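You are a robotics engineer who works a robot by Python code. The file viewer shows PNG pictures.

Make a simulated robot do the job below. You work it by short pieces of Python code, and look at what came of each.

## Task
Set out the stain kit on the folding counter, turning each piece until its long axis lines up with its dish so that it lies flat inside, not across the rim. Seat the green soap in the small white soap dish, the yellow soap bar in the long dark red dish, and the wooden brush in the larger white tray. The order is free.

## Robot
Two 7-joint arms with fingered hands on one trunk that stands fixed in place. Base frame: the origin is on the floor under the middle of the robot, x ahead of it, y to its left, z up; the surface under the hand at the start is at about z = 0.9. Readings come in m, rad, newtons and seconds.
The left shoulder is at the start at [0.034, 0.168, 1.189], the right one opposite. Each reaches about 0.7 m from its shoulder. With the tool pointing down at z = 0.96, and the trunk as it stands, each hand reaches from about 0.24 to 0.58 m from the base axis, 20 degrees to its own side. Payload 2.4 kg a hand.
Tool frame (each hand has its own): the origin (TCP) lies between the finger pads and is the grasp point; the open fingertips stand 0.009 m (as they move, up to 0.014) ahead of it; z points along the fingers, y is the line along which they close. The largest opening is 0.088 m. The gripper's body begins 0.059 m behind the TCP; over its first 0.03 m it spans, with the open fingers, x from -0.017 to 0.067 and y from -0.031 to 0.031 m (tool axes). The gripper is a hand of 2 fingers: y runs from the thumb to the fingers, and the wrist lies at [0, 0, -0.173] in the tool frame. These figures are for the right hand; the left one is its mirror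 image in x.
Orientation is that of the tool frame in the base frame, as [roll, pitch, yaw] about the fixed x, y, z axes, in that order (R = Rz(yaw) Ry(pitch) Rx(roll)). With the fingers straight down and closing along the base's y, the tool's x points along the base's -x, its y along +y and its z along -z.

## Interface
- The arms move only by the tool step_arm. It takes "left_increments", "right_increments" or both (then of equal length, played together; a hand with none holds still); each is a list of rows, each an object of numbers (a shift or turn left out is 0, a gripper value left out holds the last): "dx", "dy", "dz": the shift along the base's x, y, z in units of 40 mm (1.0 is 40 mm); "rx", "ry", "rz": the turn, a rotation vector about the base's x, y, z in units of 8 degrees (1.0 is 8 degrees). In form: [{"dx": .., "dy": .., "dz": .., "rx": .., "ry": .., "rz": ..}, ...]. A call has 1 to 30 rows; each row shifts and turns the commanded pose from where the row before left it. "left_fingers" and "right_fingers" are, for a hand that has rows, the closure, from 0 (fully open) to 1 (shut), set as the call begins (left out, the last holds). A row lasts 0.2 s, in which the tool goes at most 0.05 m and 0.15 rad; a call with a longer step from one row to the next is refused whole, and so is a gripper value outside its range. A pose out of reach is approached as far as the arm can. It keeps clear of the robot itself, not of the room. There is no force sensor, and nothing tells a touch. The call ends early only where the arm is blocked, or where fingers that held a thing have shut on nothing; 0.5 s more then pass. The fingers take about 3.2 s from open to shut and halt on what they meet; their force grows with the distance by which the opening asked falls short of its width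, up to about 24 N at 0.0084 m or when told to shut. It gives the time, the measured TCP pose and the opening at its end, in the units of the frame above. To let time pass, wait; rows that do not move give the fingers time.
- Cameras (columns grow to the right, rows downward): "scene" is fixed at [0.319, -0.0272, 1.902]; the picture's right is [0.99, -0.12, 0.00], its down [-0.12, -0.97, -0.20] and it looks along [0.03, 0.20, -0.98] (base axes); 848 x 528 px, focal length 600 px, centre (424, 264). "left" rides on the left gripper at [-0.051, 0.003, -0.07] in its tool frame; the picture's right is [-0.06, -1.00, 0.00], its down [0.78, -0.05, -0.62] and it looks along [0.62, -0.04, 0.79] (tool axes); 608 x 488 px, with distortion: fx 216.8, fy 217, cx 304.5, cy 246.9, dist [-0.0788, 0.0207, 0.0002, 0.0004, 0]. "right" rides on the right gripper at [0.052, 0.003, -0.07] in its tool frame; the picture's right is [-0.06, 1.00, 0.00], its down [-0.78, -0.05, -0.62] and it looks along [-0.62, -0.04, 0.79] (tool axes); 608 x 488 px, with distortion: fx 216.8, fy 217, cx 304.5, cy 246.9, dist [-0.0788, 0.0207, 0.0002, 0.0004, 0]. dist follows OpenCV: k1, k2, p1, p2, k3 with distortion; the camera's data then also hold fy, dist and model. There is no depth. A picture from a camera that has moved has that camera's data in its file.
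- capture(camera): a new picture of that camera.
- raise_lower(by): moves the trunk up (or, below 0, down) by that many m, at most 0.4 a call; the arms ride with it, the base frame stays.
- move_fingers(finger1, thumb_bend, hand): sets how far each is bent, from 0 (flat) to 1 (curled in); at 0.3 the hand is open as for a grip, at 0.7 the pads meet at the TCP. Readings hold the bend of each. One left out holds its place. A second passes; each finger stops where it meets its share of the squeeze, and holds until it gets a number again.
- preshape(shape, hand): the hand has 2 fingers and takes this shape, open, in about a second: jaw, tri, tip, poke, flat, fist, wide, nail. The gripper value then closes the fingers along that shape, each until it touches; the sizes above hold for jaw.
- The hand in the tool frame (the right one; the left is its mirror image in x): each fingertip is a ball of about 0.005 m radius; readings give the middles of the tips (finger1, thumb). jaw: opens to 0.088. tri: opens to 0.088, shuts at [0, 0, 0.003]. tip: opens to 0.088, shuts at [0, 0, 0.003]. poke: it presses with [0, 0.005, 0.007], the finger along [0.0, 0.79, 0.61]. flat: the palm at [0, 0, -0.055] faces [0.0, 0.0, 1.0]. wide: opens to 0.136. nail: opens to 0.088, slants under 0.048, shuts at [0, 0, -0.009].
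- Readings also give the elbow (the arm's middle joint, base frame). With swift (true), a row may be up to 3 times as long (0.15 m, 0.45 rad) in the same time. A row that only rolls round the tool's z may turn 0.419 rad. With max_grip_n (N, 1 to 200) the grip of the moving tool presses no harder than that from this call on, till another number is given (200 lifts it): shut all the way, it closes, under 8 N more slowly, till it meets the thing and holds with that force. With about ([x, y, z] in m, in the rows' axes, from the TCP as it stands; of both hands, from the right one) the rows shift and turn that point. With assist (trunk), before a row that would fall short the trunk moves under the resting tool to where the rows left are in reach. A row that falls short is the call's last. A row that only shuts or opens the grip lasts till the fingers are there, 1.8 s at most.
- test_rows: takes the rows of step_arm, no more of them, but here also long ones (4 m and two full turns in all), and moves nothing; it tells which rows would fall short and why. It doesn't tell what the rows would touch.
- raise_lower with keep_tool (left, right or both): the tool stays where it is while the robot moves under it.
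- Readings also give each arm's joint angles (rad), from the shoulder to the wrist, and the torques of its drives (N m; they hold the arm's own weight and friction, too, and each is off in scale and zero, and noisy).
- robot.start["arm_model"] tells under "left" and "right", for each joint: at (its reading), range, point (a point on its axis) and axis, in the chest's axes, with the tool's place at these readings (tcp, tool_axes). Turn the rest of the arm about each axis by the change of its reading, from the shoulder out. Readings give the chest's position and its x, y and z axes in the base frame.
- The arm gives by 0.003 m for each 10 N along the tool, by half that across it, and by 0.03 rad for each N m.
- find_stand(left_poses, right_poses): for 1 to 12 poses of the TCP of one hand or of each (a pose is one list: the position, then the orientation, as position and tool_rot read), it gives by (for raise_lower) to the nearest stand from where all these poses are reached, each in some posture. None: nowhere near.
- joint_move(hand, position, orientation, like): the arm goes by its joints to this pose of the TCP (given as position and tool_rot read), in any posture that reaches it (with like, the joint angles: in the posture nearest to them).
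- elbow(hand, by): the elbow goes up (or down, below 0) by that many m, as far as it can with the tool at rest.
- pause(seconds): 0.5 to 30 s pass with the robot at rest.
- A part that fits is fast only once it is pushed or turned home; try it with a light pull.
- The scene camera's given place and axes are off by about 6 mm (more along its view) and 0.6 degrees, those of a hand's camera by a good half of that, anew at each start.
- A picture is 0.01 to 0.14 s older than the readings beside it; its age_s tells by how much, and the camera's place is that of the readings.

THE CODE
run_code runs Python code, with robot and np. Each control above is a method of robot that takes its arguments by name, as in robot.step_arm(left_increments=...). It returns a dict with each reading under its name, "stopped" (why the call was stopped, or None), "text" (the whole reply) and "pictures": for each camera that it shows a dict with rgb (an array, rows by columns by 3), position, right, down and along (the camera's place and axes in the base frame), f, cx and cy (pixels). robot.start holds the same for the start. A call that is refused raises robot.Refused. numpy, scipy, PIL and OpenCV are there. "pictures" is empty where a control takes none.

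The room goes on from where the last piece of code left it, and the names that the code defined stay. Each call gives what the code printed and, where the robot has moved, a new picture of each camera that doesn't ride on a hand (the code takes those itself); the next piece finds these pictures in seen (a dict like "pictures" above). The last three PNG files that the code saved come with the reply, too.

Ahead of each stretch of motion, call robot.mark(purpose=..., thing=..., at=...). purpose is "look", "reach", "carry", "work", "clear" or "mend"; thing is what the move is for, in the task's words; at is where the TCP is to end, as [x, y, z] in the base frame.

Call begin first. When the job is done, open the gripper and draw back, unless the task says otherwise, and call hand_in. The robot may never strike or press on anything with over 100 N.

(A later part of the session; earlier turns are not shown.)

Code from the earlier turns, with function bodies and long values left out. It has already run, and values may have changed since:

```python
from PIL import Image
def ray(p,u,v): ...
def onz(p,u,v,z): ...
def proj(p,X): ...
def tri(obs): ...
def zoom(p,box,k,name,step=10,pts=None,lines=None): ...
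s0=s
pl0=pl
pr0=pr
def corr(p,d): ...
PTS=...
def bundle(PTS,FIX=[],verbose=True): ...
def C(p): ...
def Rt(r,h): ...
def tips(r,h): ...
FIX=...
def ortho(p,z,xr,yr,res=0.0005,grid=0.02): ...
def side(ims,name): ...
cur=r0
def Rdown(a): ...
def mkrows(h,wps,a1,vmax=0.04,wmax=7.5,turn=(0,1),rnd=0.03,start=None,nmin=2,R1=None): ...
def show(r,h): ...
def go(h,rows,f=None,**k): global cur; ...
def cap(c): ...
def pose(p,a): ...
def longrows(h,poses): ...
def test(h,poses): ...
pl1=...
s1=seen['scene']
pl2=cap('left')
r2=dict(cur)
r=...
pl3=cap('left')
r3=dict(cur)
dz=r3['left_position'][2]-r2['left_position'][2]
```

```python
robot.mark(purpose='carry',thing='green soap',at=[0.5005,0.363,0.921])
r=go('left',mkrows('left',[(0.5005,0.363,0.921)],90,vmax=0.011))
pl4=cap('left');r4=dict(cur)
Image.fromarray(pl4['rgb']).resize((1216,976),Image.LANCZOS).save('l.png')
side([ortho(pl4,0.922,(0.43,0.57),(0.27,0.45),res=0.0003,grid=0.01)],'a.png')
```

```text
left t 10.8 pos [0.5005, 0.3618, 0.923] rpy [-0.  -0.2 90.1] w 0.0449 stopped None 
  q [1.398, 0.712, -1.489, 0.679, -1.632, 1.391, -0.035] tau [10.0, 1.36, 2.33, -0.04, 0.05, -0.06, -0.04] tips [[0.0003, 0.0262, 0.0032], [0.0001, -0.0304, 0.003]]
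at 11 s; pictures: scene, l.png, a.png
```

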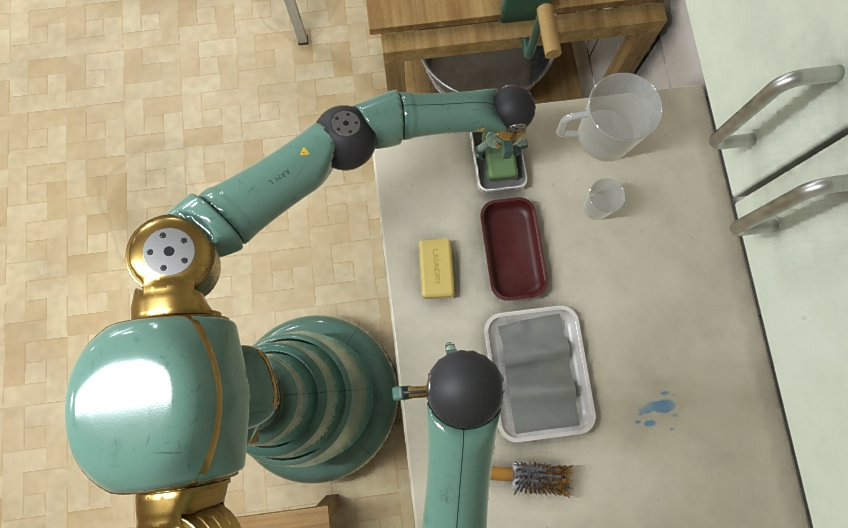

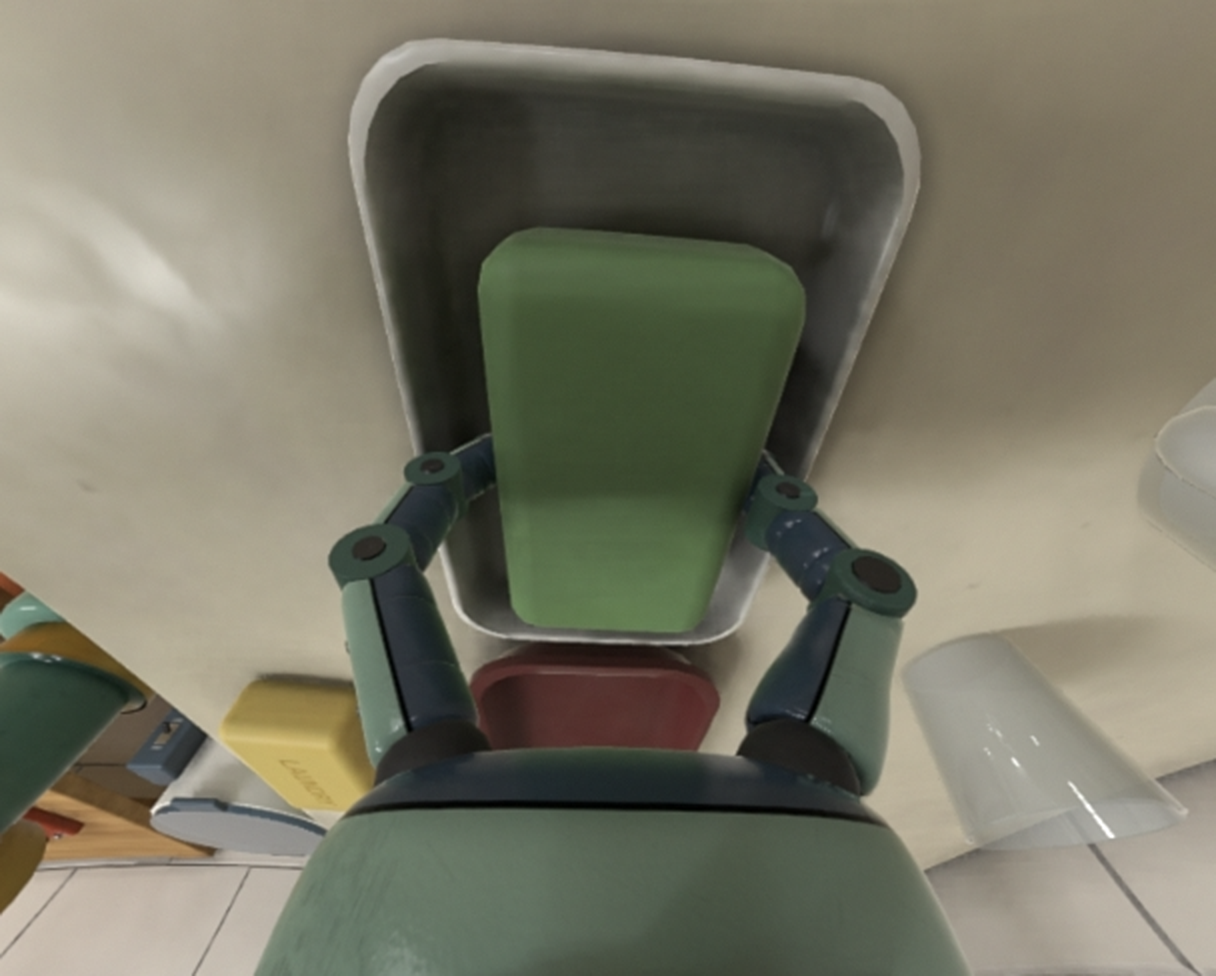

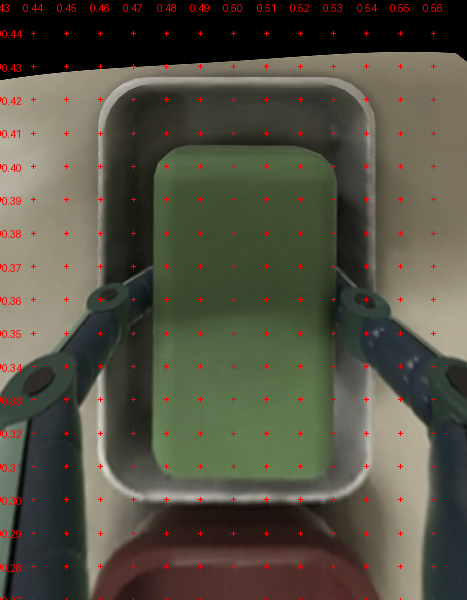

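```python
r=go('left',[{'dz':-0.0022/0.04}])
robot.mark(purpose='clear',thing='green soap',at=[0.5005,0.362,0.96])
r=go('left',[{}],f=0.35)
pl5=cap('left')
Image.fromarray(pl5['rgb']).resize((1216,976),Image.LANCZOS).save('l.png')
side([ortho(p,0.925,(0.31,0.42),(0.11,0.24),res=0.0003,grid=0.01) for p in (s1,pl0,pl1,pr0)],'b.png')
```

```text
left t 11.4 pos [0.4995, 0.3622, 0.9194] rpy [ 0.   0.3 90. ] w 0.0449 stopped None 
  q [1.395, 0.705, -1.484, 0.656, -1.623, 1.391, -0.051] tau [9.07, 1.18, 2.06, 0.26, 0.13, 0.04, -0.02] tips [[0.0003, 0.0262, 0.0032], [0.0001, -0.0304, 0.003]]
left t 13.1 pos [0.4995, 0.3623, 0.9197] rpy [ 0.   0.3 90. ] w 0.0549 stopped None 
  q [1.395, 0.707, -1.484, 0.658, -1.623, 1.391, -0.051] tau [8.65, 1.39, 1.67, 0.0, 0.03, 0.09, -0.05] tips [[-0.0005, 0.0314, 0.0041], [-0.0002, -0.034, 0.0029]]
at 13 s; pictures: scene, l.png, b.png
```

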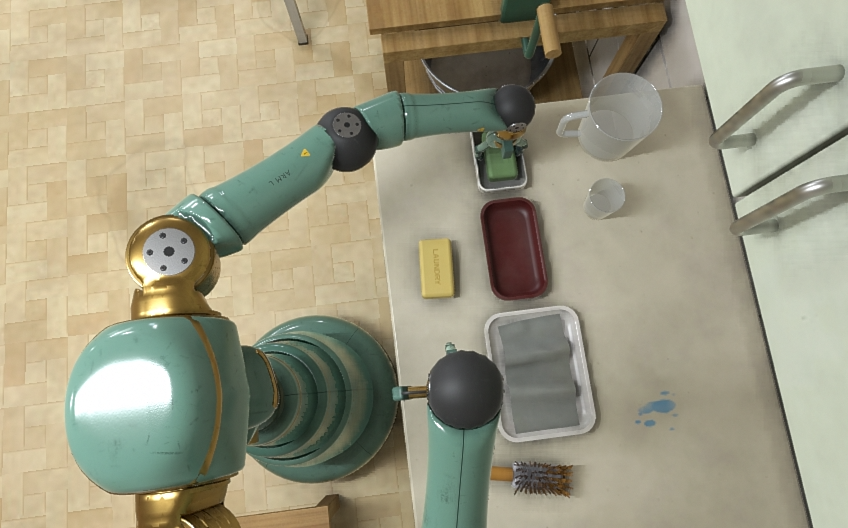

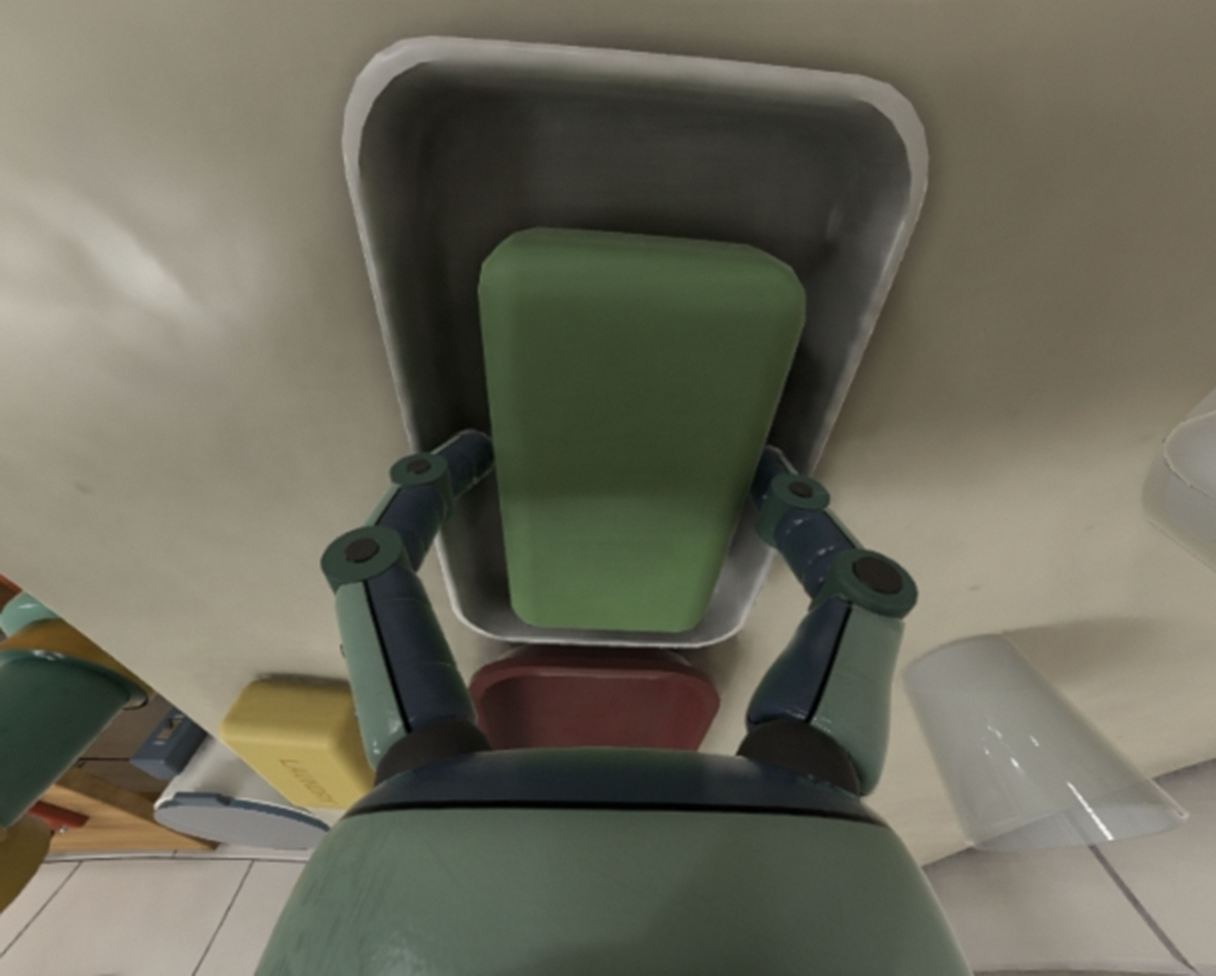

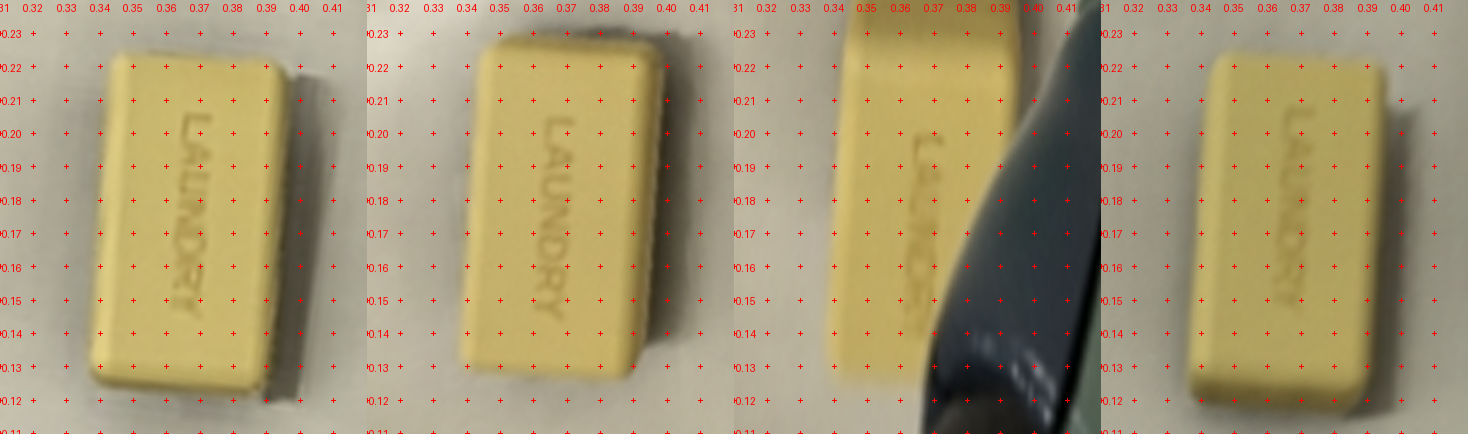

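```python
r=go('left',mkrows('left',[(0.500,0.362,0.955)],90,vmax=0.02))
robot.mark(purpose='reach',thing='yellow soap bar',at=[0.3665,0.174,0.918])
r=go('left',mkrows('left',[(0.48,0.335,0.985),(0.3665,0.174,0.985),(0.3665,0.174,0.96)],86,vmax=0.04),f=0.12)
pl6=cap('left');r6=dict(cur)
Image.fromarray(pl6['rgb']).resize((1216,976),Image.LANCZOS).save('l.png')
s2=cap('scene')
side([ortho(pl6,0.925,(0.31,0.42),(0.11,0.24),res=0.0003,grid=0.01),ortho(s2,0.925,(0.43,0.57),(0.28,0.45),res=0.0003,grid=0.01)],'a.png')
side([ortho(p,0.918,(0.43,0.57),(0.09,0.30),res=0.0003,grid=0.01) for p in (s1,pl0,pl6,pr0)],'b.png')
```

```text
left t 14.0 pos [0.4999, 0.3613, 0.9553] rpy [-0.1 -0.1 90. ] w 0.0627 stopped None 
  q [1.464, 0.763, -1.485, 0.775, -1.635, 1.461, 0.01] tau [9.59, 0.65, 2.34, -0.35, 0.03, -0.01, -0.07] tips [[-0.0001, 0.0363, 0.0034], [0.0005, -0.0355, 0.0036]]
left t 16.3 pos [0.366, 0.1762, 0.9575] rpy [ 0.1 -0.2 85.9] w 0.0764 stopped None 
  q [1.443, 0.955, -1.552, 1.972, -1.724, 1.492, 0.951] tau [7.39, 0.98, 3.32, 0.74, 0.06, 0.07, 0.02] tips [[0.0007, 0.044, 0.0036], [-0.0006, -0.0449, 0.0027]]
at 16 s; pictures: scene, l.png, a.png, b.png
```

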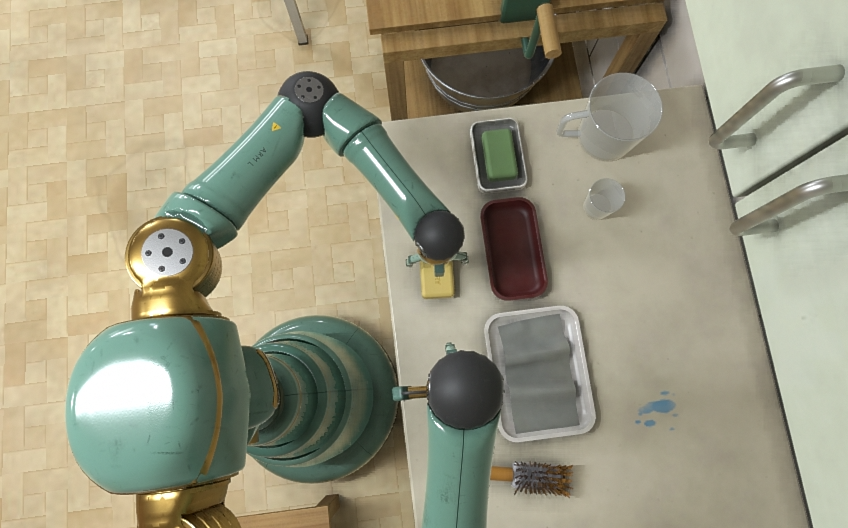

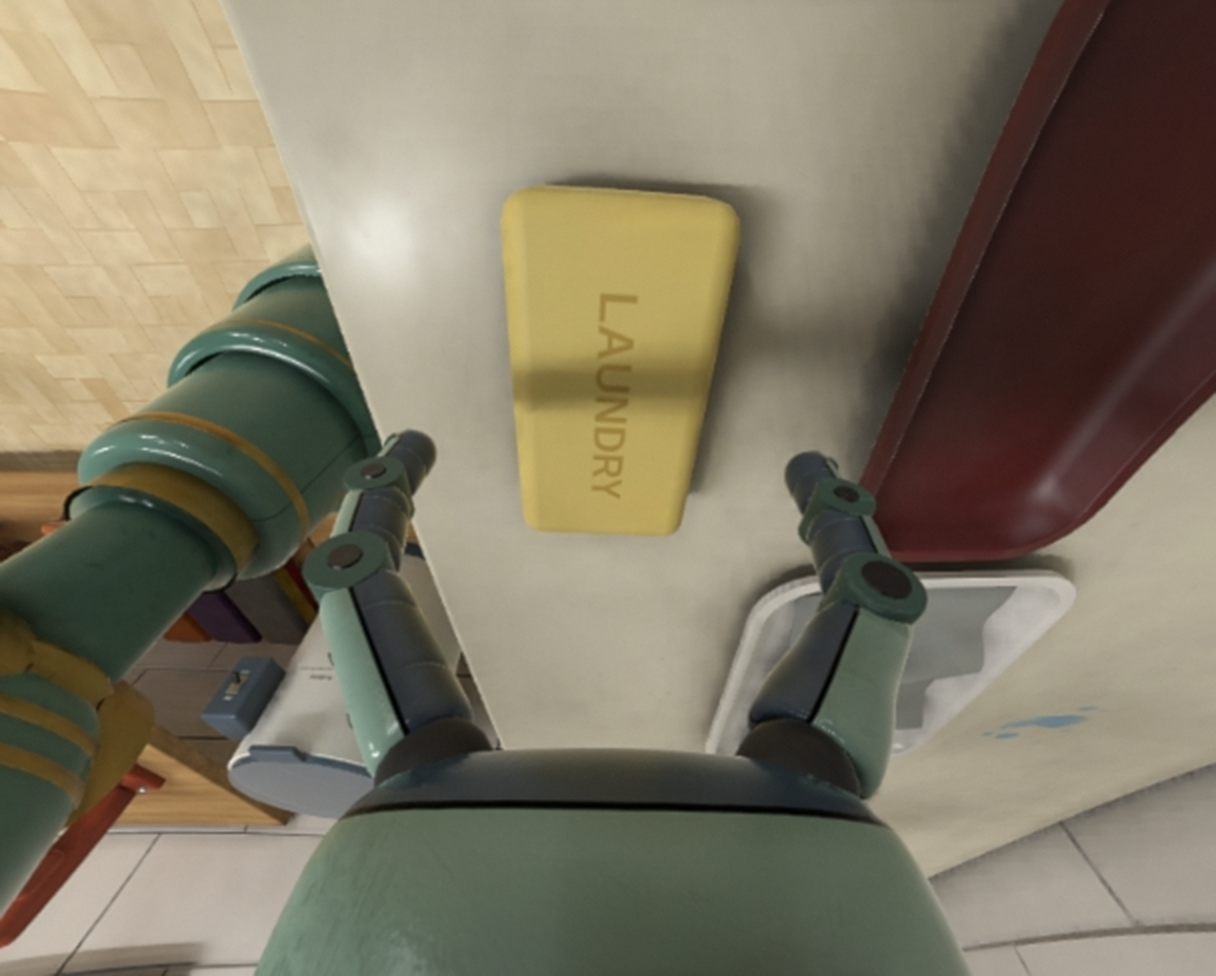

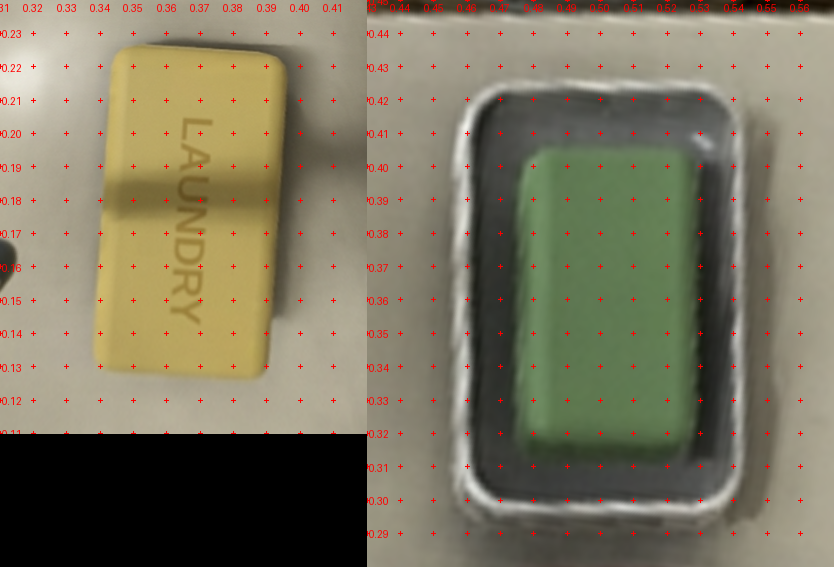

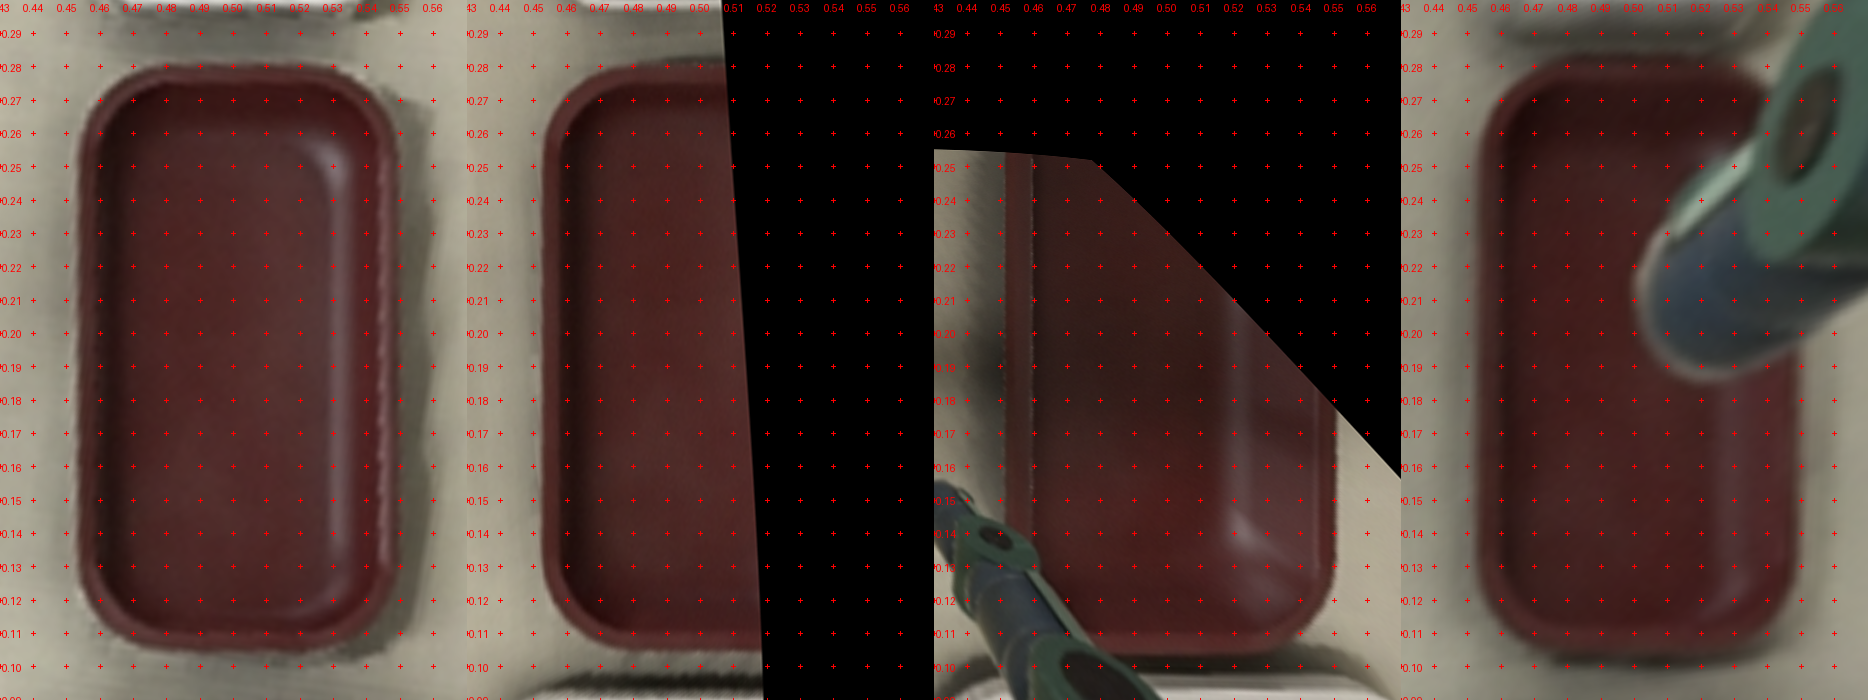

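```python
robot.mark(purpose='reach',thing='yellow soap bar',at=[0.367,0.1755,0.9175])
r=go('left',mkrows('left',[(0.367,0.1755,0.9175)],86.3,vmax=0.02))
if r['stopped'] is None and np.linalg.norm(np.array(r['left_position'])-[0.367,0.1755,0.9175])<0.005:
    r=go('left',[{}],f=1.0,max_grip_n=16)
pl7=cap('left');r7=dict(cur)
Image.fromarray(pl7['rgb']).resize((1216,976),Image.LANCZOS).save('l.png')
side([ortho(pl7,0.925,(0.31,0.42),(0.11,0.24),res=0.0003,grid=0.01)],'a.png')
```

```text
left t 17.9 pos [0.3679, 0.1747, 0.9189] rpy [ 0.1 -0.2 85.9] w 0.0764 stopped None 
  q [1.358, 0.923, -1.588, 1.918, -1.808, 1.41, 0.944] tau [7.84, 0.66, 3.3, 0.31, 0.06, 0.03, -0.04] tips [[0.0007, 0.044, 0.0036], [-0.0006, -0.0449, 0.0027]]
left t 19.9 pos [0.368, 0.1746, 0.9189] rpy [-0.  -0.2 86. ] w 0.0483 stopped None 
  q [1.358, 0.923, -1.588, 1.918, -1.808, 1.41, 0.944] tau [7.58, 0.81, 3.08, 0.47, 0.08, 0.16, -0.05] tips [[0.0, 0.0288, 0.0025], [-0.0002, -0.0313, 0.0039]]
at 20 s; pictures: scene, l.png, a.png
```

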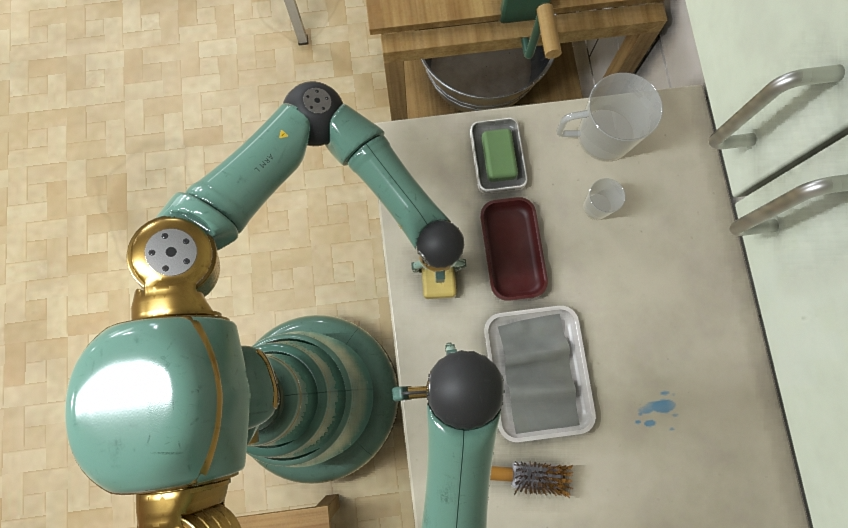

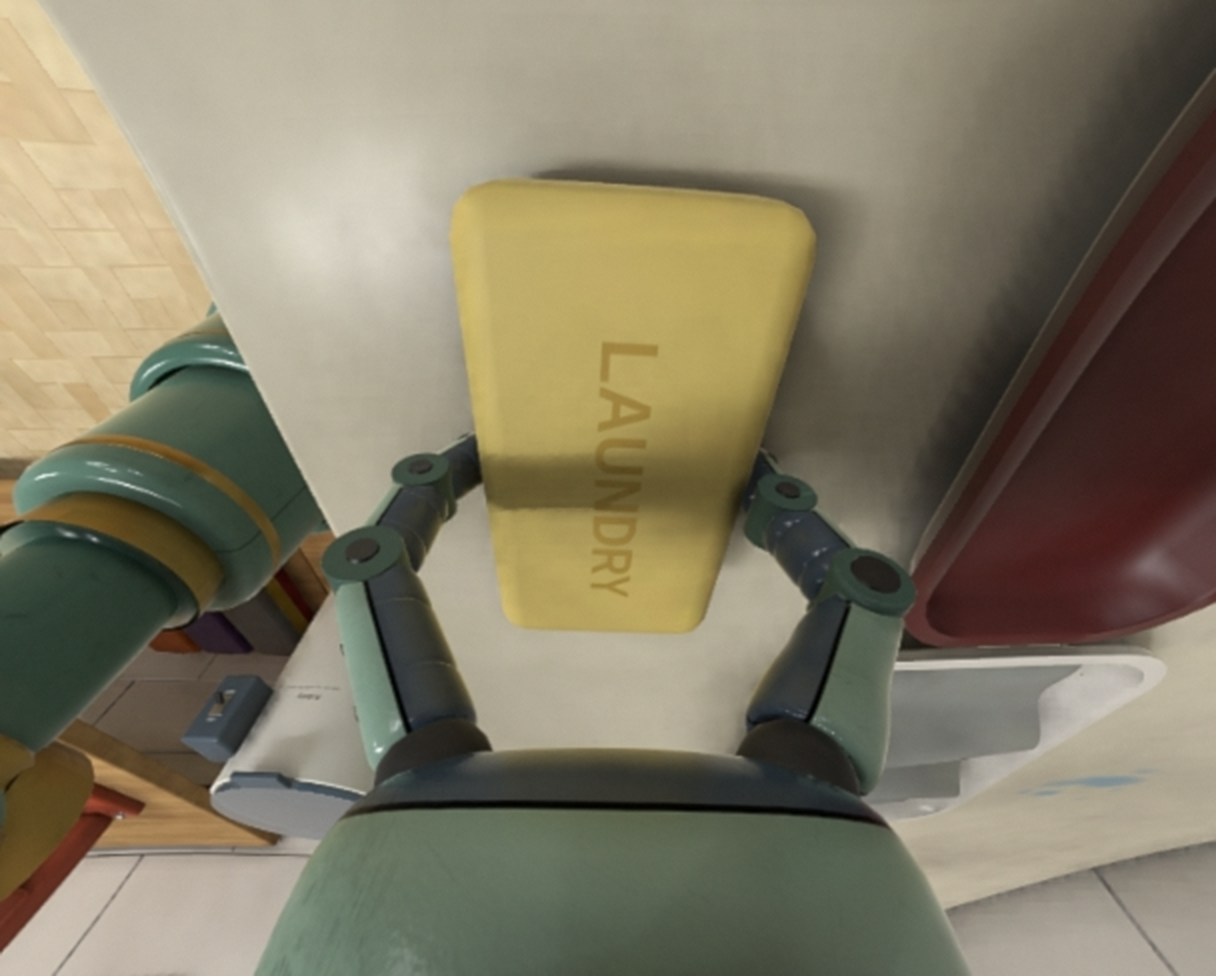

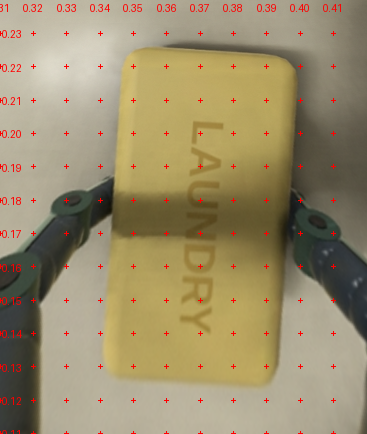

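```python
robot.mark(purpose='carry',thing='yellow soap bar',at=[0.4995,0.193,0.9215])
a=mkrows('left',[(0.368,0.1746,0.968),(0.4995,0.193,0.968),(0.4995,0.193,0.9215)],90,vmax=0.026,turn=(0.12,0.75),rnd=0.025)
r=go('left',a)
pl8=cap('left');r8=dict(cur)
Image.fromarray(pl8['rgb']).resize((1216,976),Image.LANCZOS).save('l.png')
side([ortho(pl8,0.918,(0.43,0.57),(0.09,0.30),res=0.0003,grid=0.01)],'a.png')
```

```text
left t 22.5 pos [0.4998, 0.1909, 0.9266] rpy [-0.4  0.3 90.2] w 0.0473 stopped None 
  q [1.431, 0.588, -1.548, 1.117, -1.679, 1.41, 0.538] tau [3.42, -0.61, -0.17, -0.04, 0.25, 0.05, -0.07] tips [[0.0, 0.0288, 0.0025], [-0.0002, -0.0313, 0.0039]]
at 23 s; pictures: scene, l.png, a.png
```

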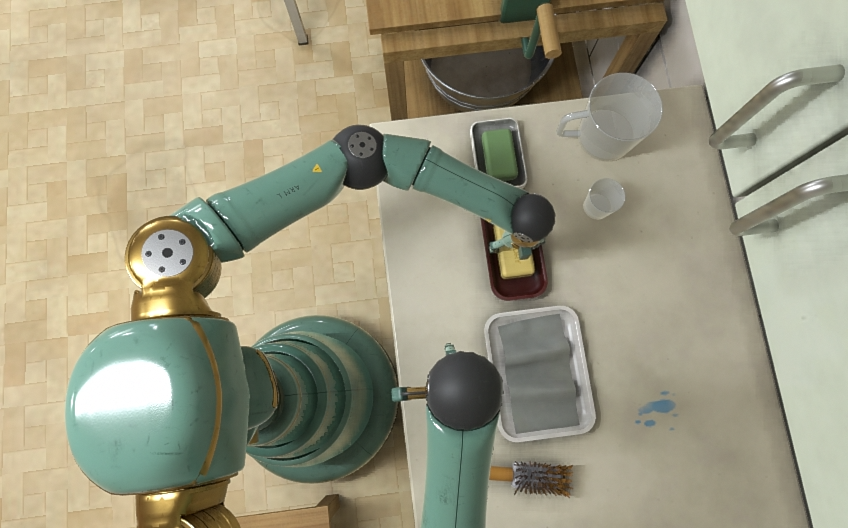

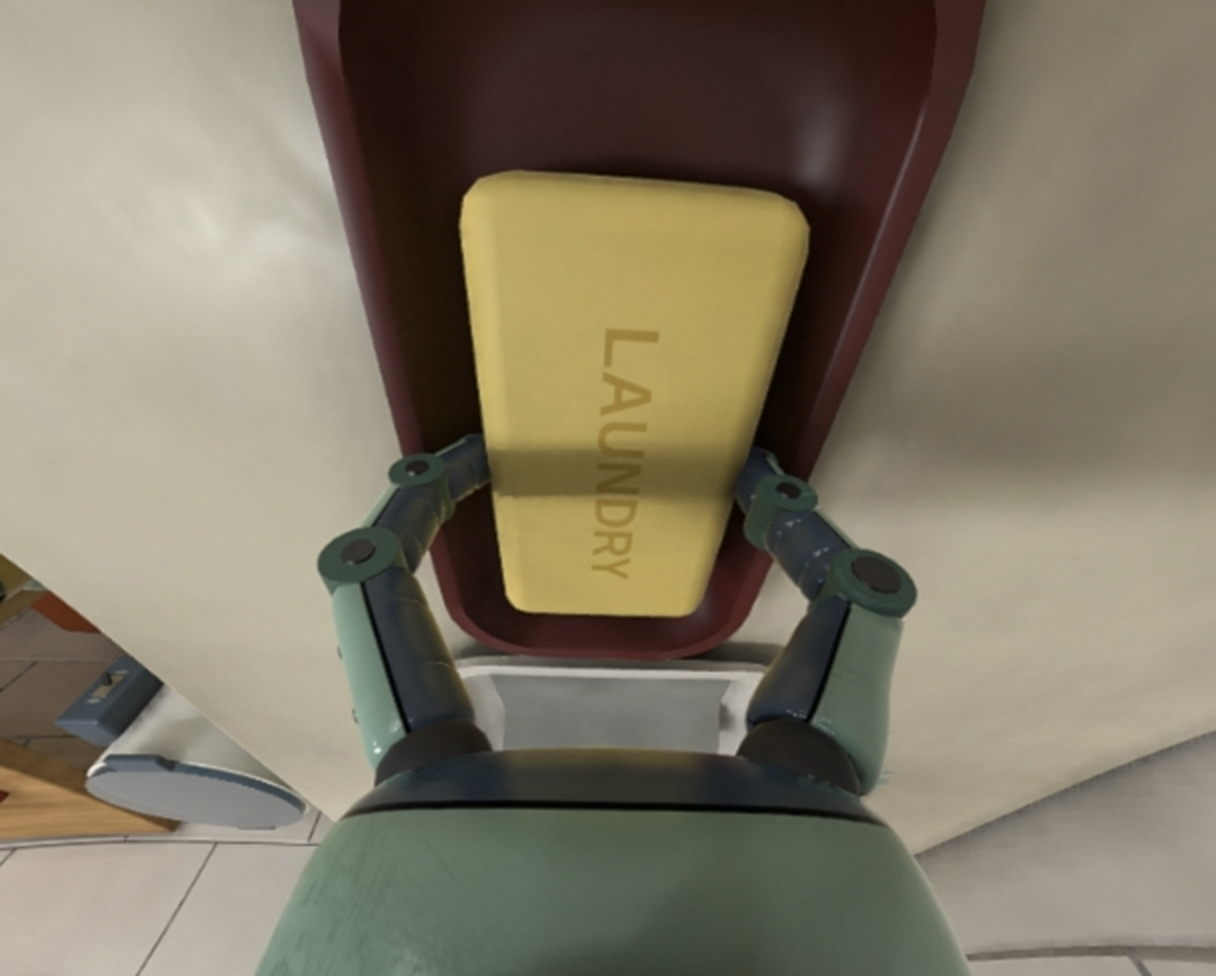

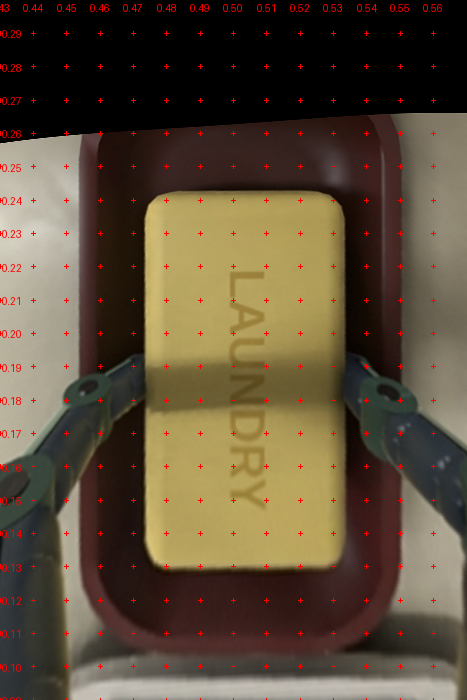

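```python
robot.mark(purpose='clear',thing='yellow soap bar',at=[0.4998,0.191,0.965])
r=go('left',[{'dz':0.004/0.04},{},{}],f=0.33)
p=cap('left');Image.fromarray(p['rgb']).save('b.png')
if r['left_gripper_width']>0.056:
    r=go('left',mkrows('left',[(0.4998,0.191,0.965)],90,vmax=0.02))
pl9=cap('left');r9=dict(cur)
Image.fromarray(pl9['rgb']).resize((1216,976),Image.LANCZOS).save('l.png')
side([ortho(p,0.912,(0.34,0.56),(-0.23,-0.11),res=0.0003,grid=0.01) for p in (s1,pr0)],'a.png')
print(test('right',[((.428,-.162,.97),-11),((.428,-.162,.91),-11),((.428,-.162,.97),-11),((.51,0,.97),-90),((.51,0,.915),-90),((.51,0,1.0),-90)]))
print(test('right',[((.428,-.162,.97),-11),((.428,-.162,.91),-11),((.428,-.162,.97),-11),((.51,-0.036,.97),90),((.51,-0.036,.915),90),((.51,-0.036,1.0),90)]))
```

```text
left t 23.6 pos [0.4993, 0.1916, 0.9247] rpy [-0.2  0.5 90. ] w 0.0572 stopped None 
  q [1.428, 0.59, -1.55, 1.124, -1.681, 1.408, 0.541] tau [10.37, 0.91, 2.75, 0.15, 0.03, 0.08, -0.03] tips [[0.0004, 0.0346, 0.0023], [0.0, -0.0365, 0.0024]]
left t 24.7 pos [0.5001, 0.1923, 0.9655] rpy [-0.3 -0.1 90. ] w 0.0578 stopped None 
  q [1.504, 0.613, -1.531, 1.178, -1.658, 1.499, 0.567] tau [10.48, 0.2, 2.99, -0.16, 0.05, 0.08, -0.05] tips [[-0.0001, 0.0356, 0.0025], [-0.0006, -0.0349, 0.0036]]
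every row is in reach
right fingertips at the last pose, as now bent (base frame): [[0.559, -0.001, 0.996], [0.46, -0.001, 0.997]]
every row is in reach
right fingertips at the last pose, as now bent (base frame): [[0.461, -0.037, 0.996], [0.56, -0.037, 0.997]]
at 25 s; pictures: scene, b.png, l.png, a.png
```

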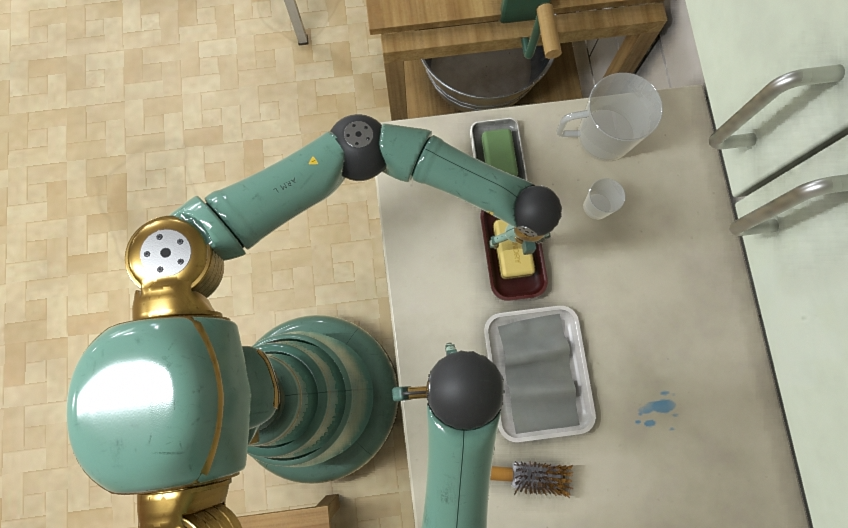

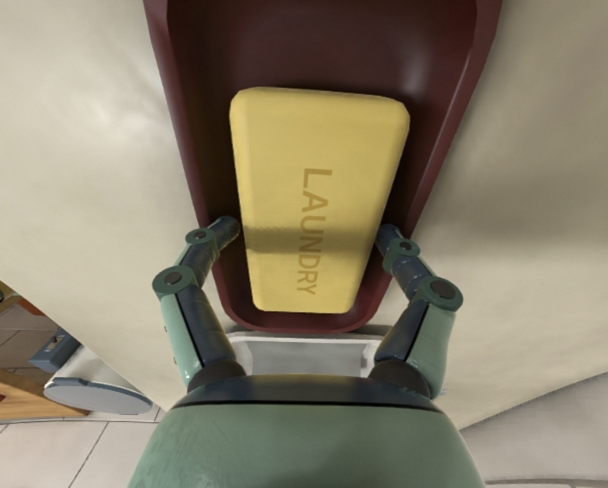

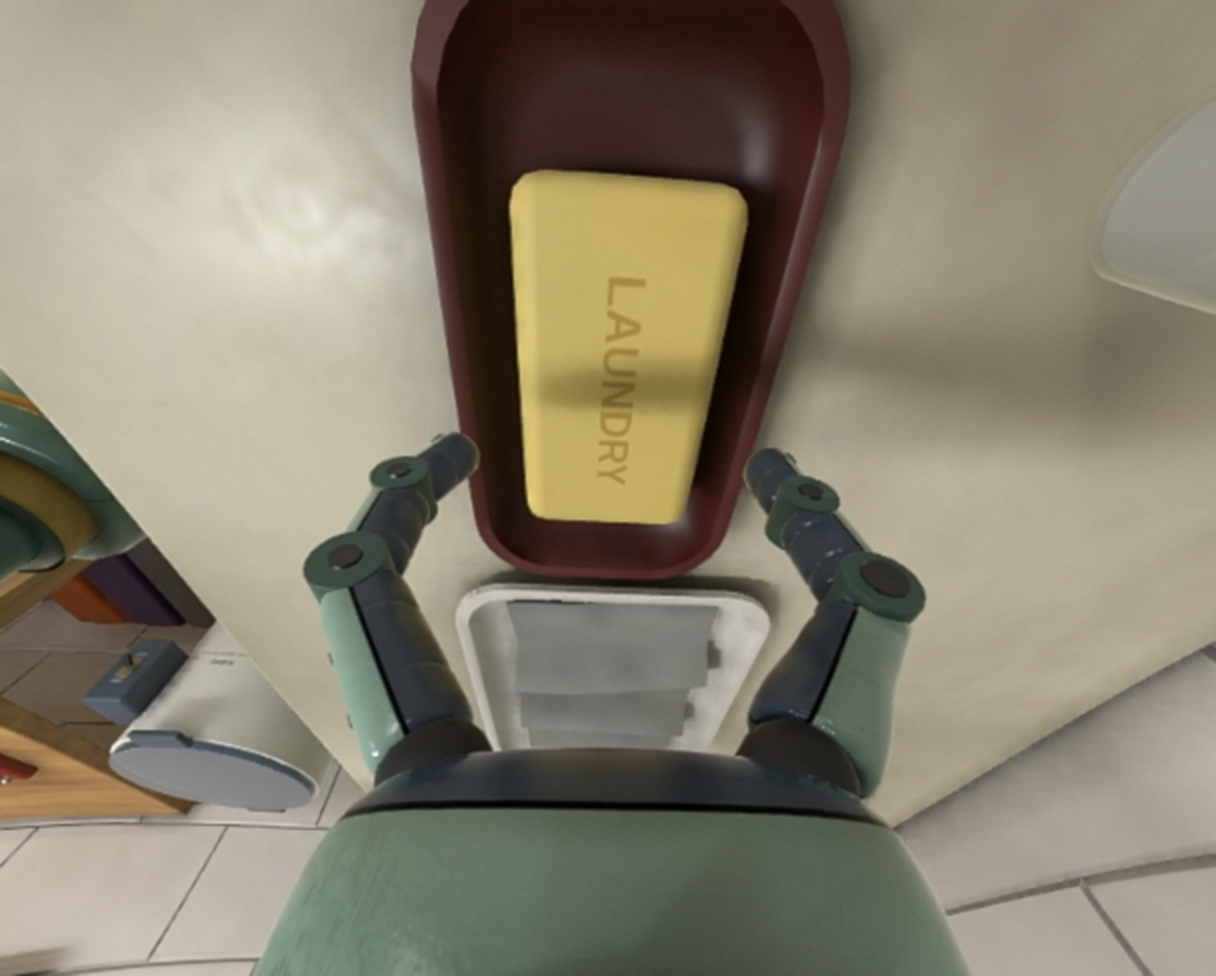

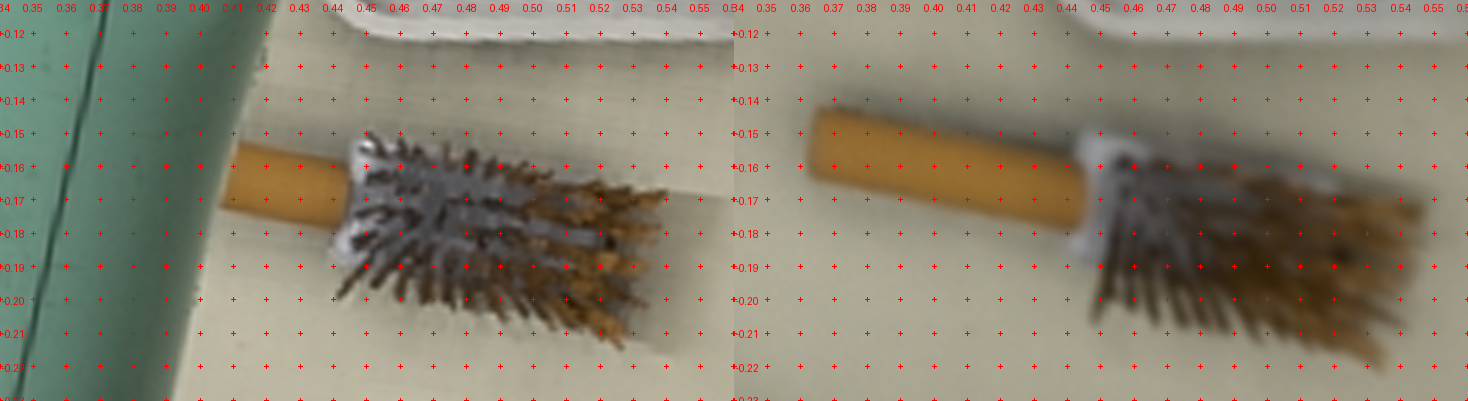

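```python
robot.mark(purpose='clear',thing='yellow soap bar',at=[0.37,0.27,1.07])
r=go('left',mkrows('left',[(0.37,0.27,1.07)],90,vmax=0.045),f=0.0)
robot.mark(purpose='reach',thing='wooden brush',at=[0.43,-0.166,0.911])
r=go('right',mkrows('right',[(0.425,-0.165,1.01),(0.425,-0.165,0.965)],-11,vmax=0.045),f=0.42)
pr1=cap('right');r10=dict(cur);s3=cap('scene')
Image.fromarray(pr1['rgb']).resize((1216,976),Image.LANCZOS).save('r.png')
side([ortho(p,0.910,(0.34,0.56),(-0.23,-0.11),res=0.0003,grid=0.01) for p in (pr1,pr0)],'a.png')
side([ortho(p,0.915,(0.41,0.61),(-0.14,0.10),res=0.0004,grid=0.01) for p in (s3,pr1,pr0)],'b.png')
```

```text
left t 26.2 pos [0.3666, 0.2681, 1.0688] rpy [ 0.3 -0.2 89.9] w 0.0874 stopped None 
  q [1.667, 1.182, -1.408, 1.894, -1.494, 1.758, 0.721] tau [6.52, -0.25, 3.21, -0.57, 0.05, 0.16, -0.04] tips [[0.0006, 0.0484, 0.0025], [0.0003, -0.0493, 0.0034]]
right t 29.0 pos [0.4227, -0.1669, 0.9664] rpy [  0.   0. -11.] w 0.0505 stopped None 
  q [1.522, 0.799, -1.595, 1.682, 1.485, -1.477, -0.492] tau [10.44, 0.6, 3.57, 0.54, 0.02, -0.14, -0.11] tips [[0.0, 0.0294, 0.0039], [-0.0007, -0.031, 0.0032]]
at 29 s; pictures: scene, r.png, a.png, b.png
```

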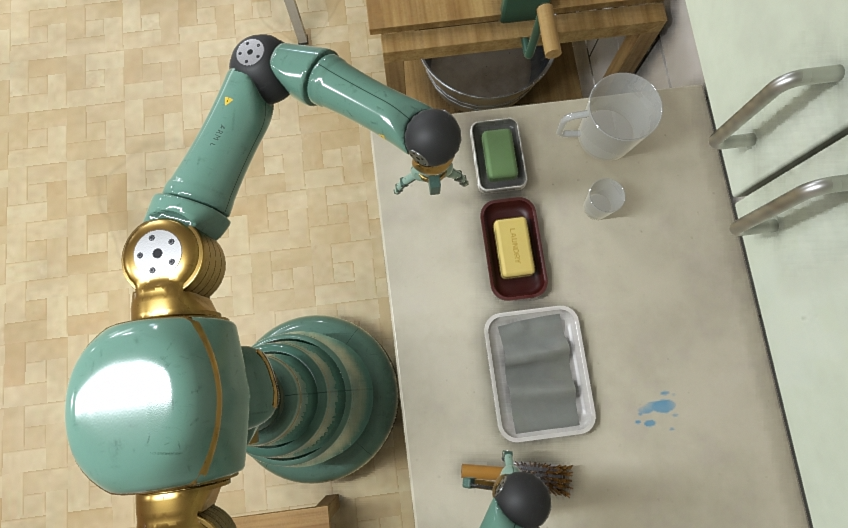

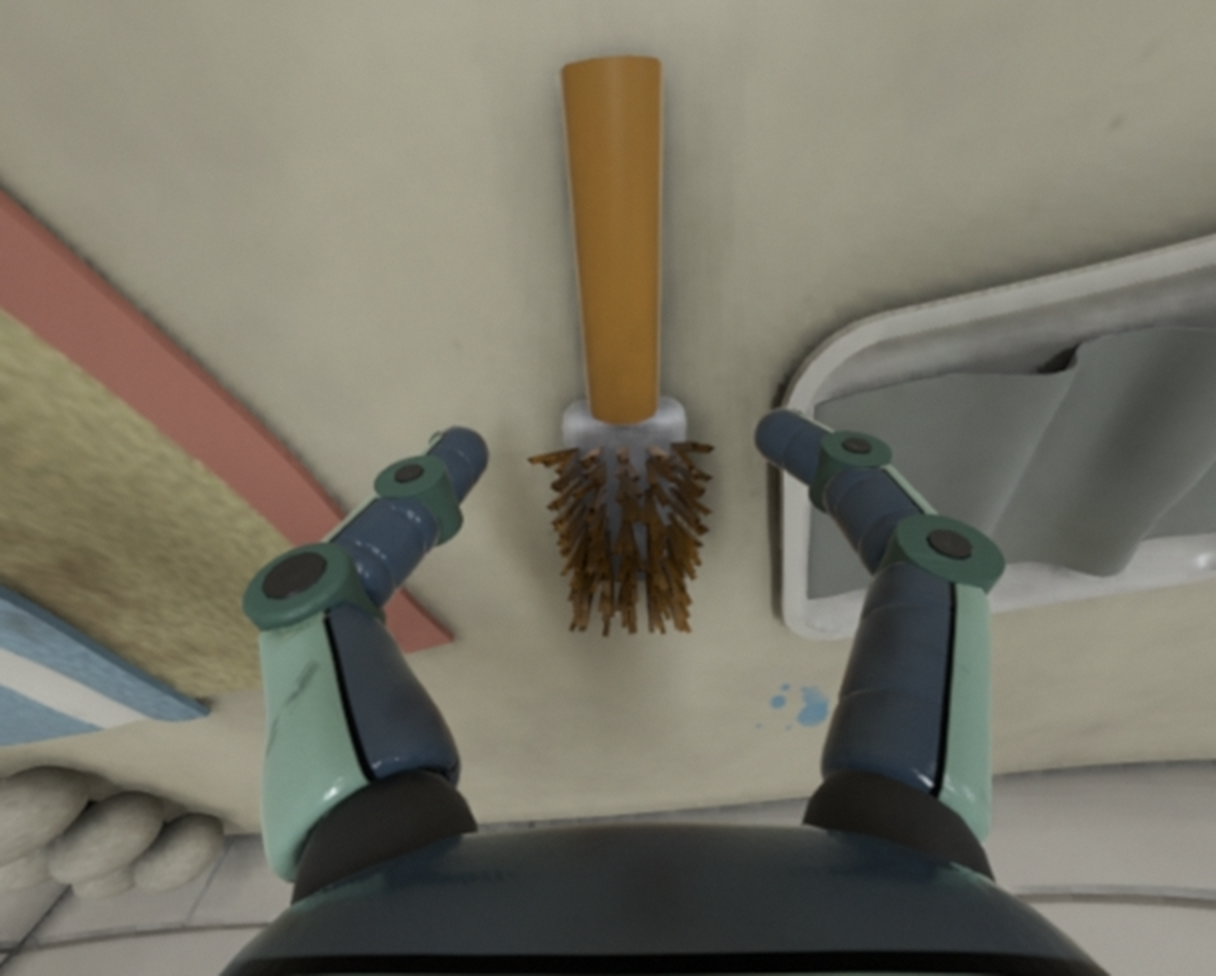

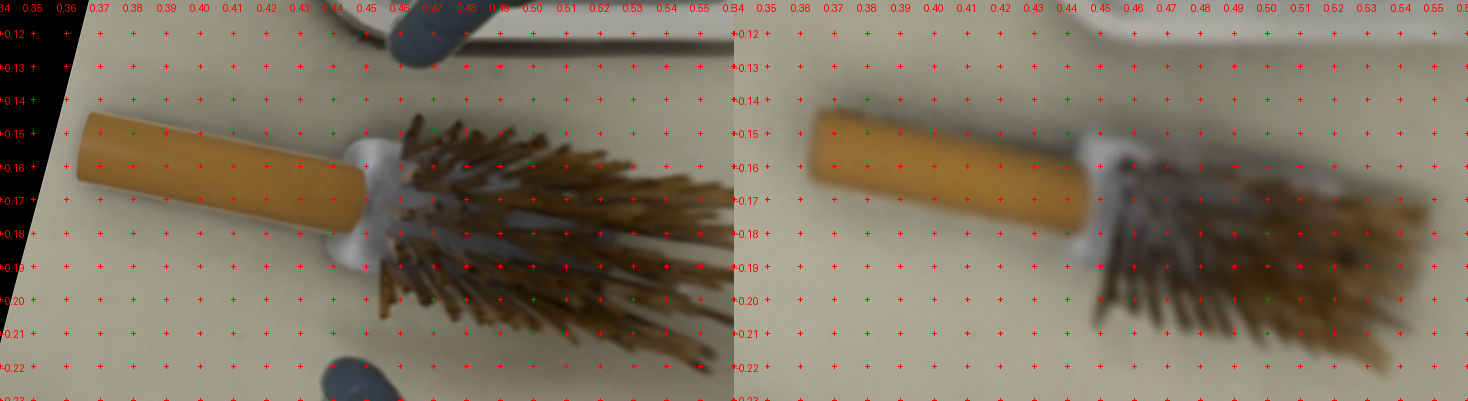

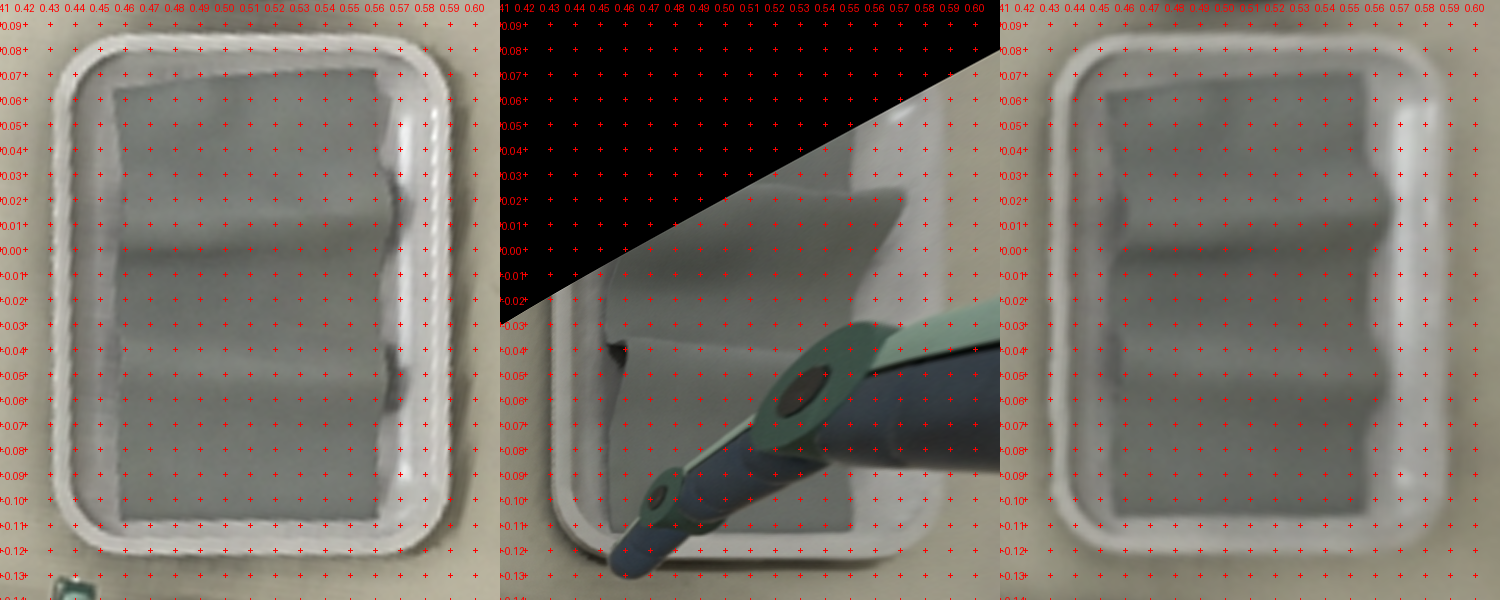

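```python
pl10=cap('left')
print('end',tri([(C(pr1),306,31),(C(pl0),582,168.5),(C(pr0),223,129)]))
c=proj(C(pl10),np.array([[0.45,-0.1,0.91]]))[0];print(c)
x0=int(c[0])-70;y0=int(c[1])-55
hp=np.array([[0.3655,-0.1535,0.91],[0.443,-0.169,0.91]])
zoom(pl10,(x0,y0,x0+150,y0+95),9,'a.png',pts=proj(C(pl10),hp))
zoom(s3,(450,440,590,510),9,'b.png',pts=proj(C(s3),hp))
zoom(pr1,(250,180,370,330),7,'c.png',pts=proj(C(pr1),hp))
print('tipR',tri([(C(pr1),285.5,315),(C(s0),569,497)]),'tipL',tri([(C(pr1),344.5,315),(C(s0),572,465)]))
print('near bristle',tri([(C(pr1),264.5,230),(C(s0),513.7,494),(C(pr0),206.3,184.2)]))
```

```text
end (array([ 0.36448917, -0.15329819,  0.90984965]), [0.0005, 0.0005, 0.0009])
[332.48476964 337.86788129]
tipR (array([ 0.52227406, -0.21016837,  0.93185453]), [0.0001, 0.0001]) tipL (array([ 0.5352425 , -0.16468493,  0.93120997]), [0.0, 0.0])
near bristle (array([ 0.4381373 , -0.19408097,  0.93767905]), [0.0005, 0.0002, 0.0006])
at 29 s; pictures: a.png, b.png, c.png
```

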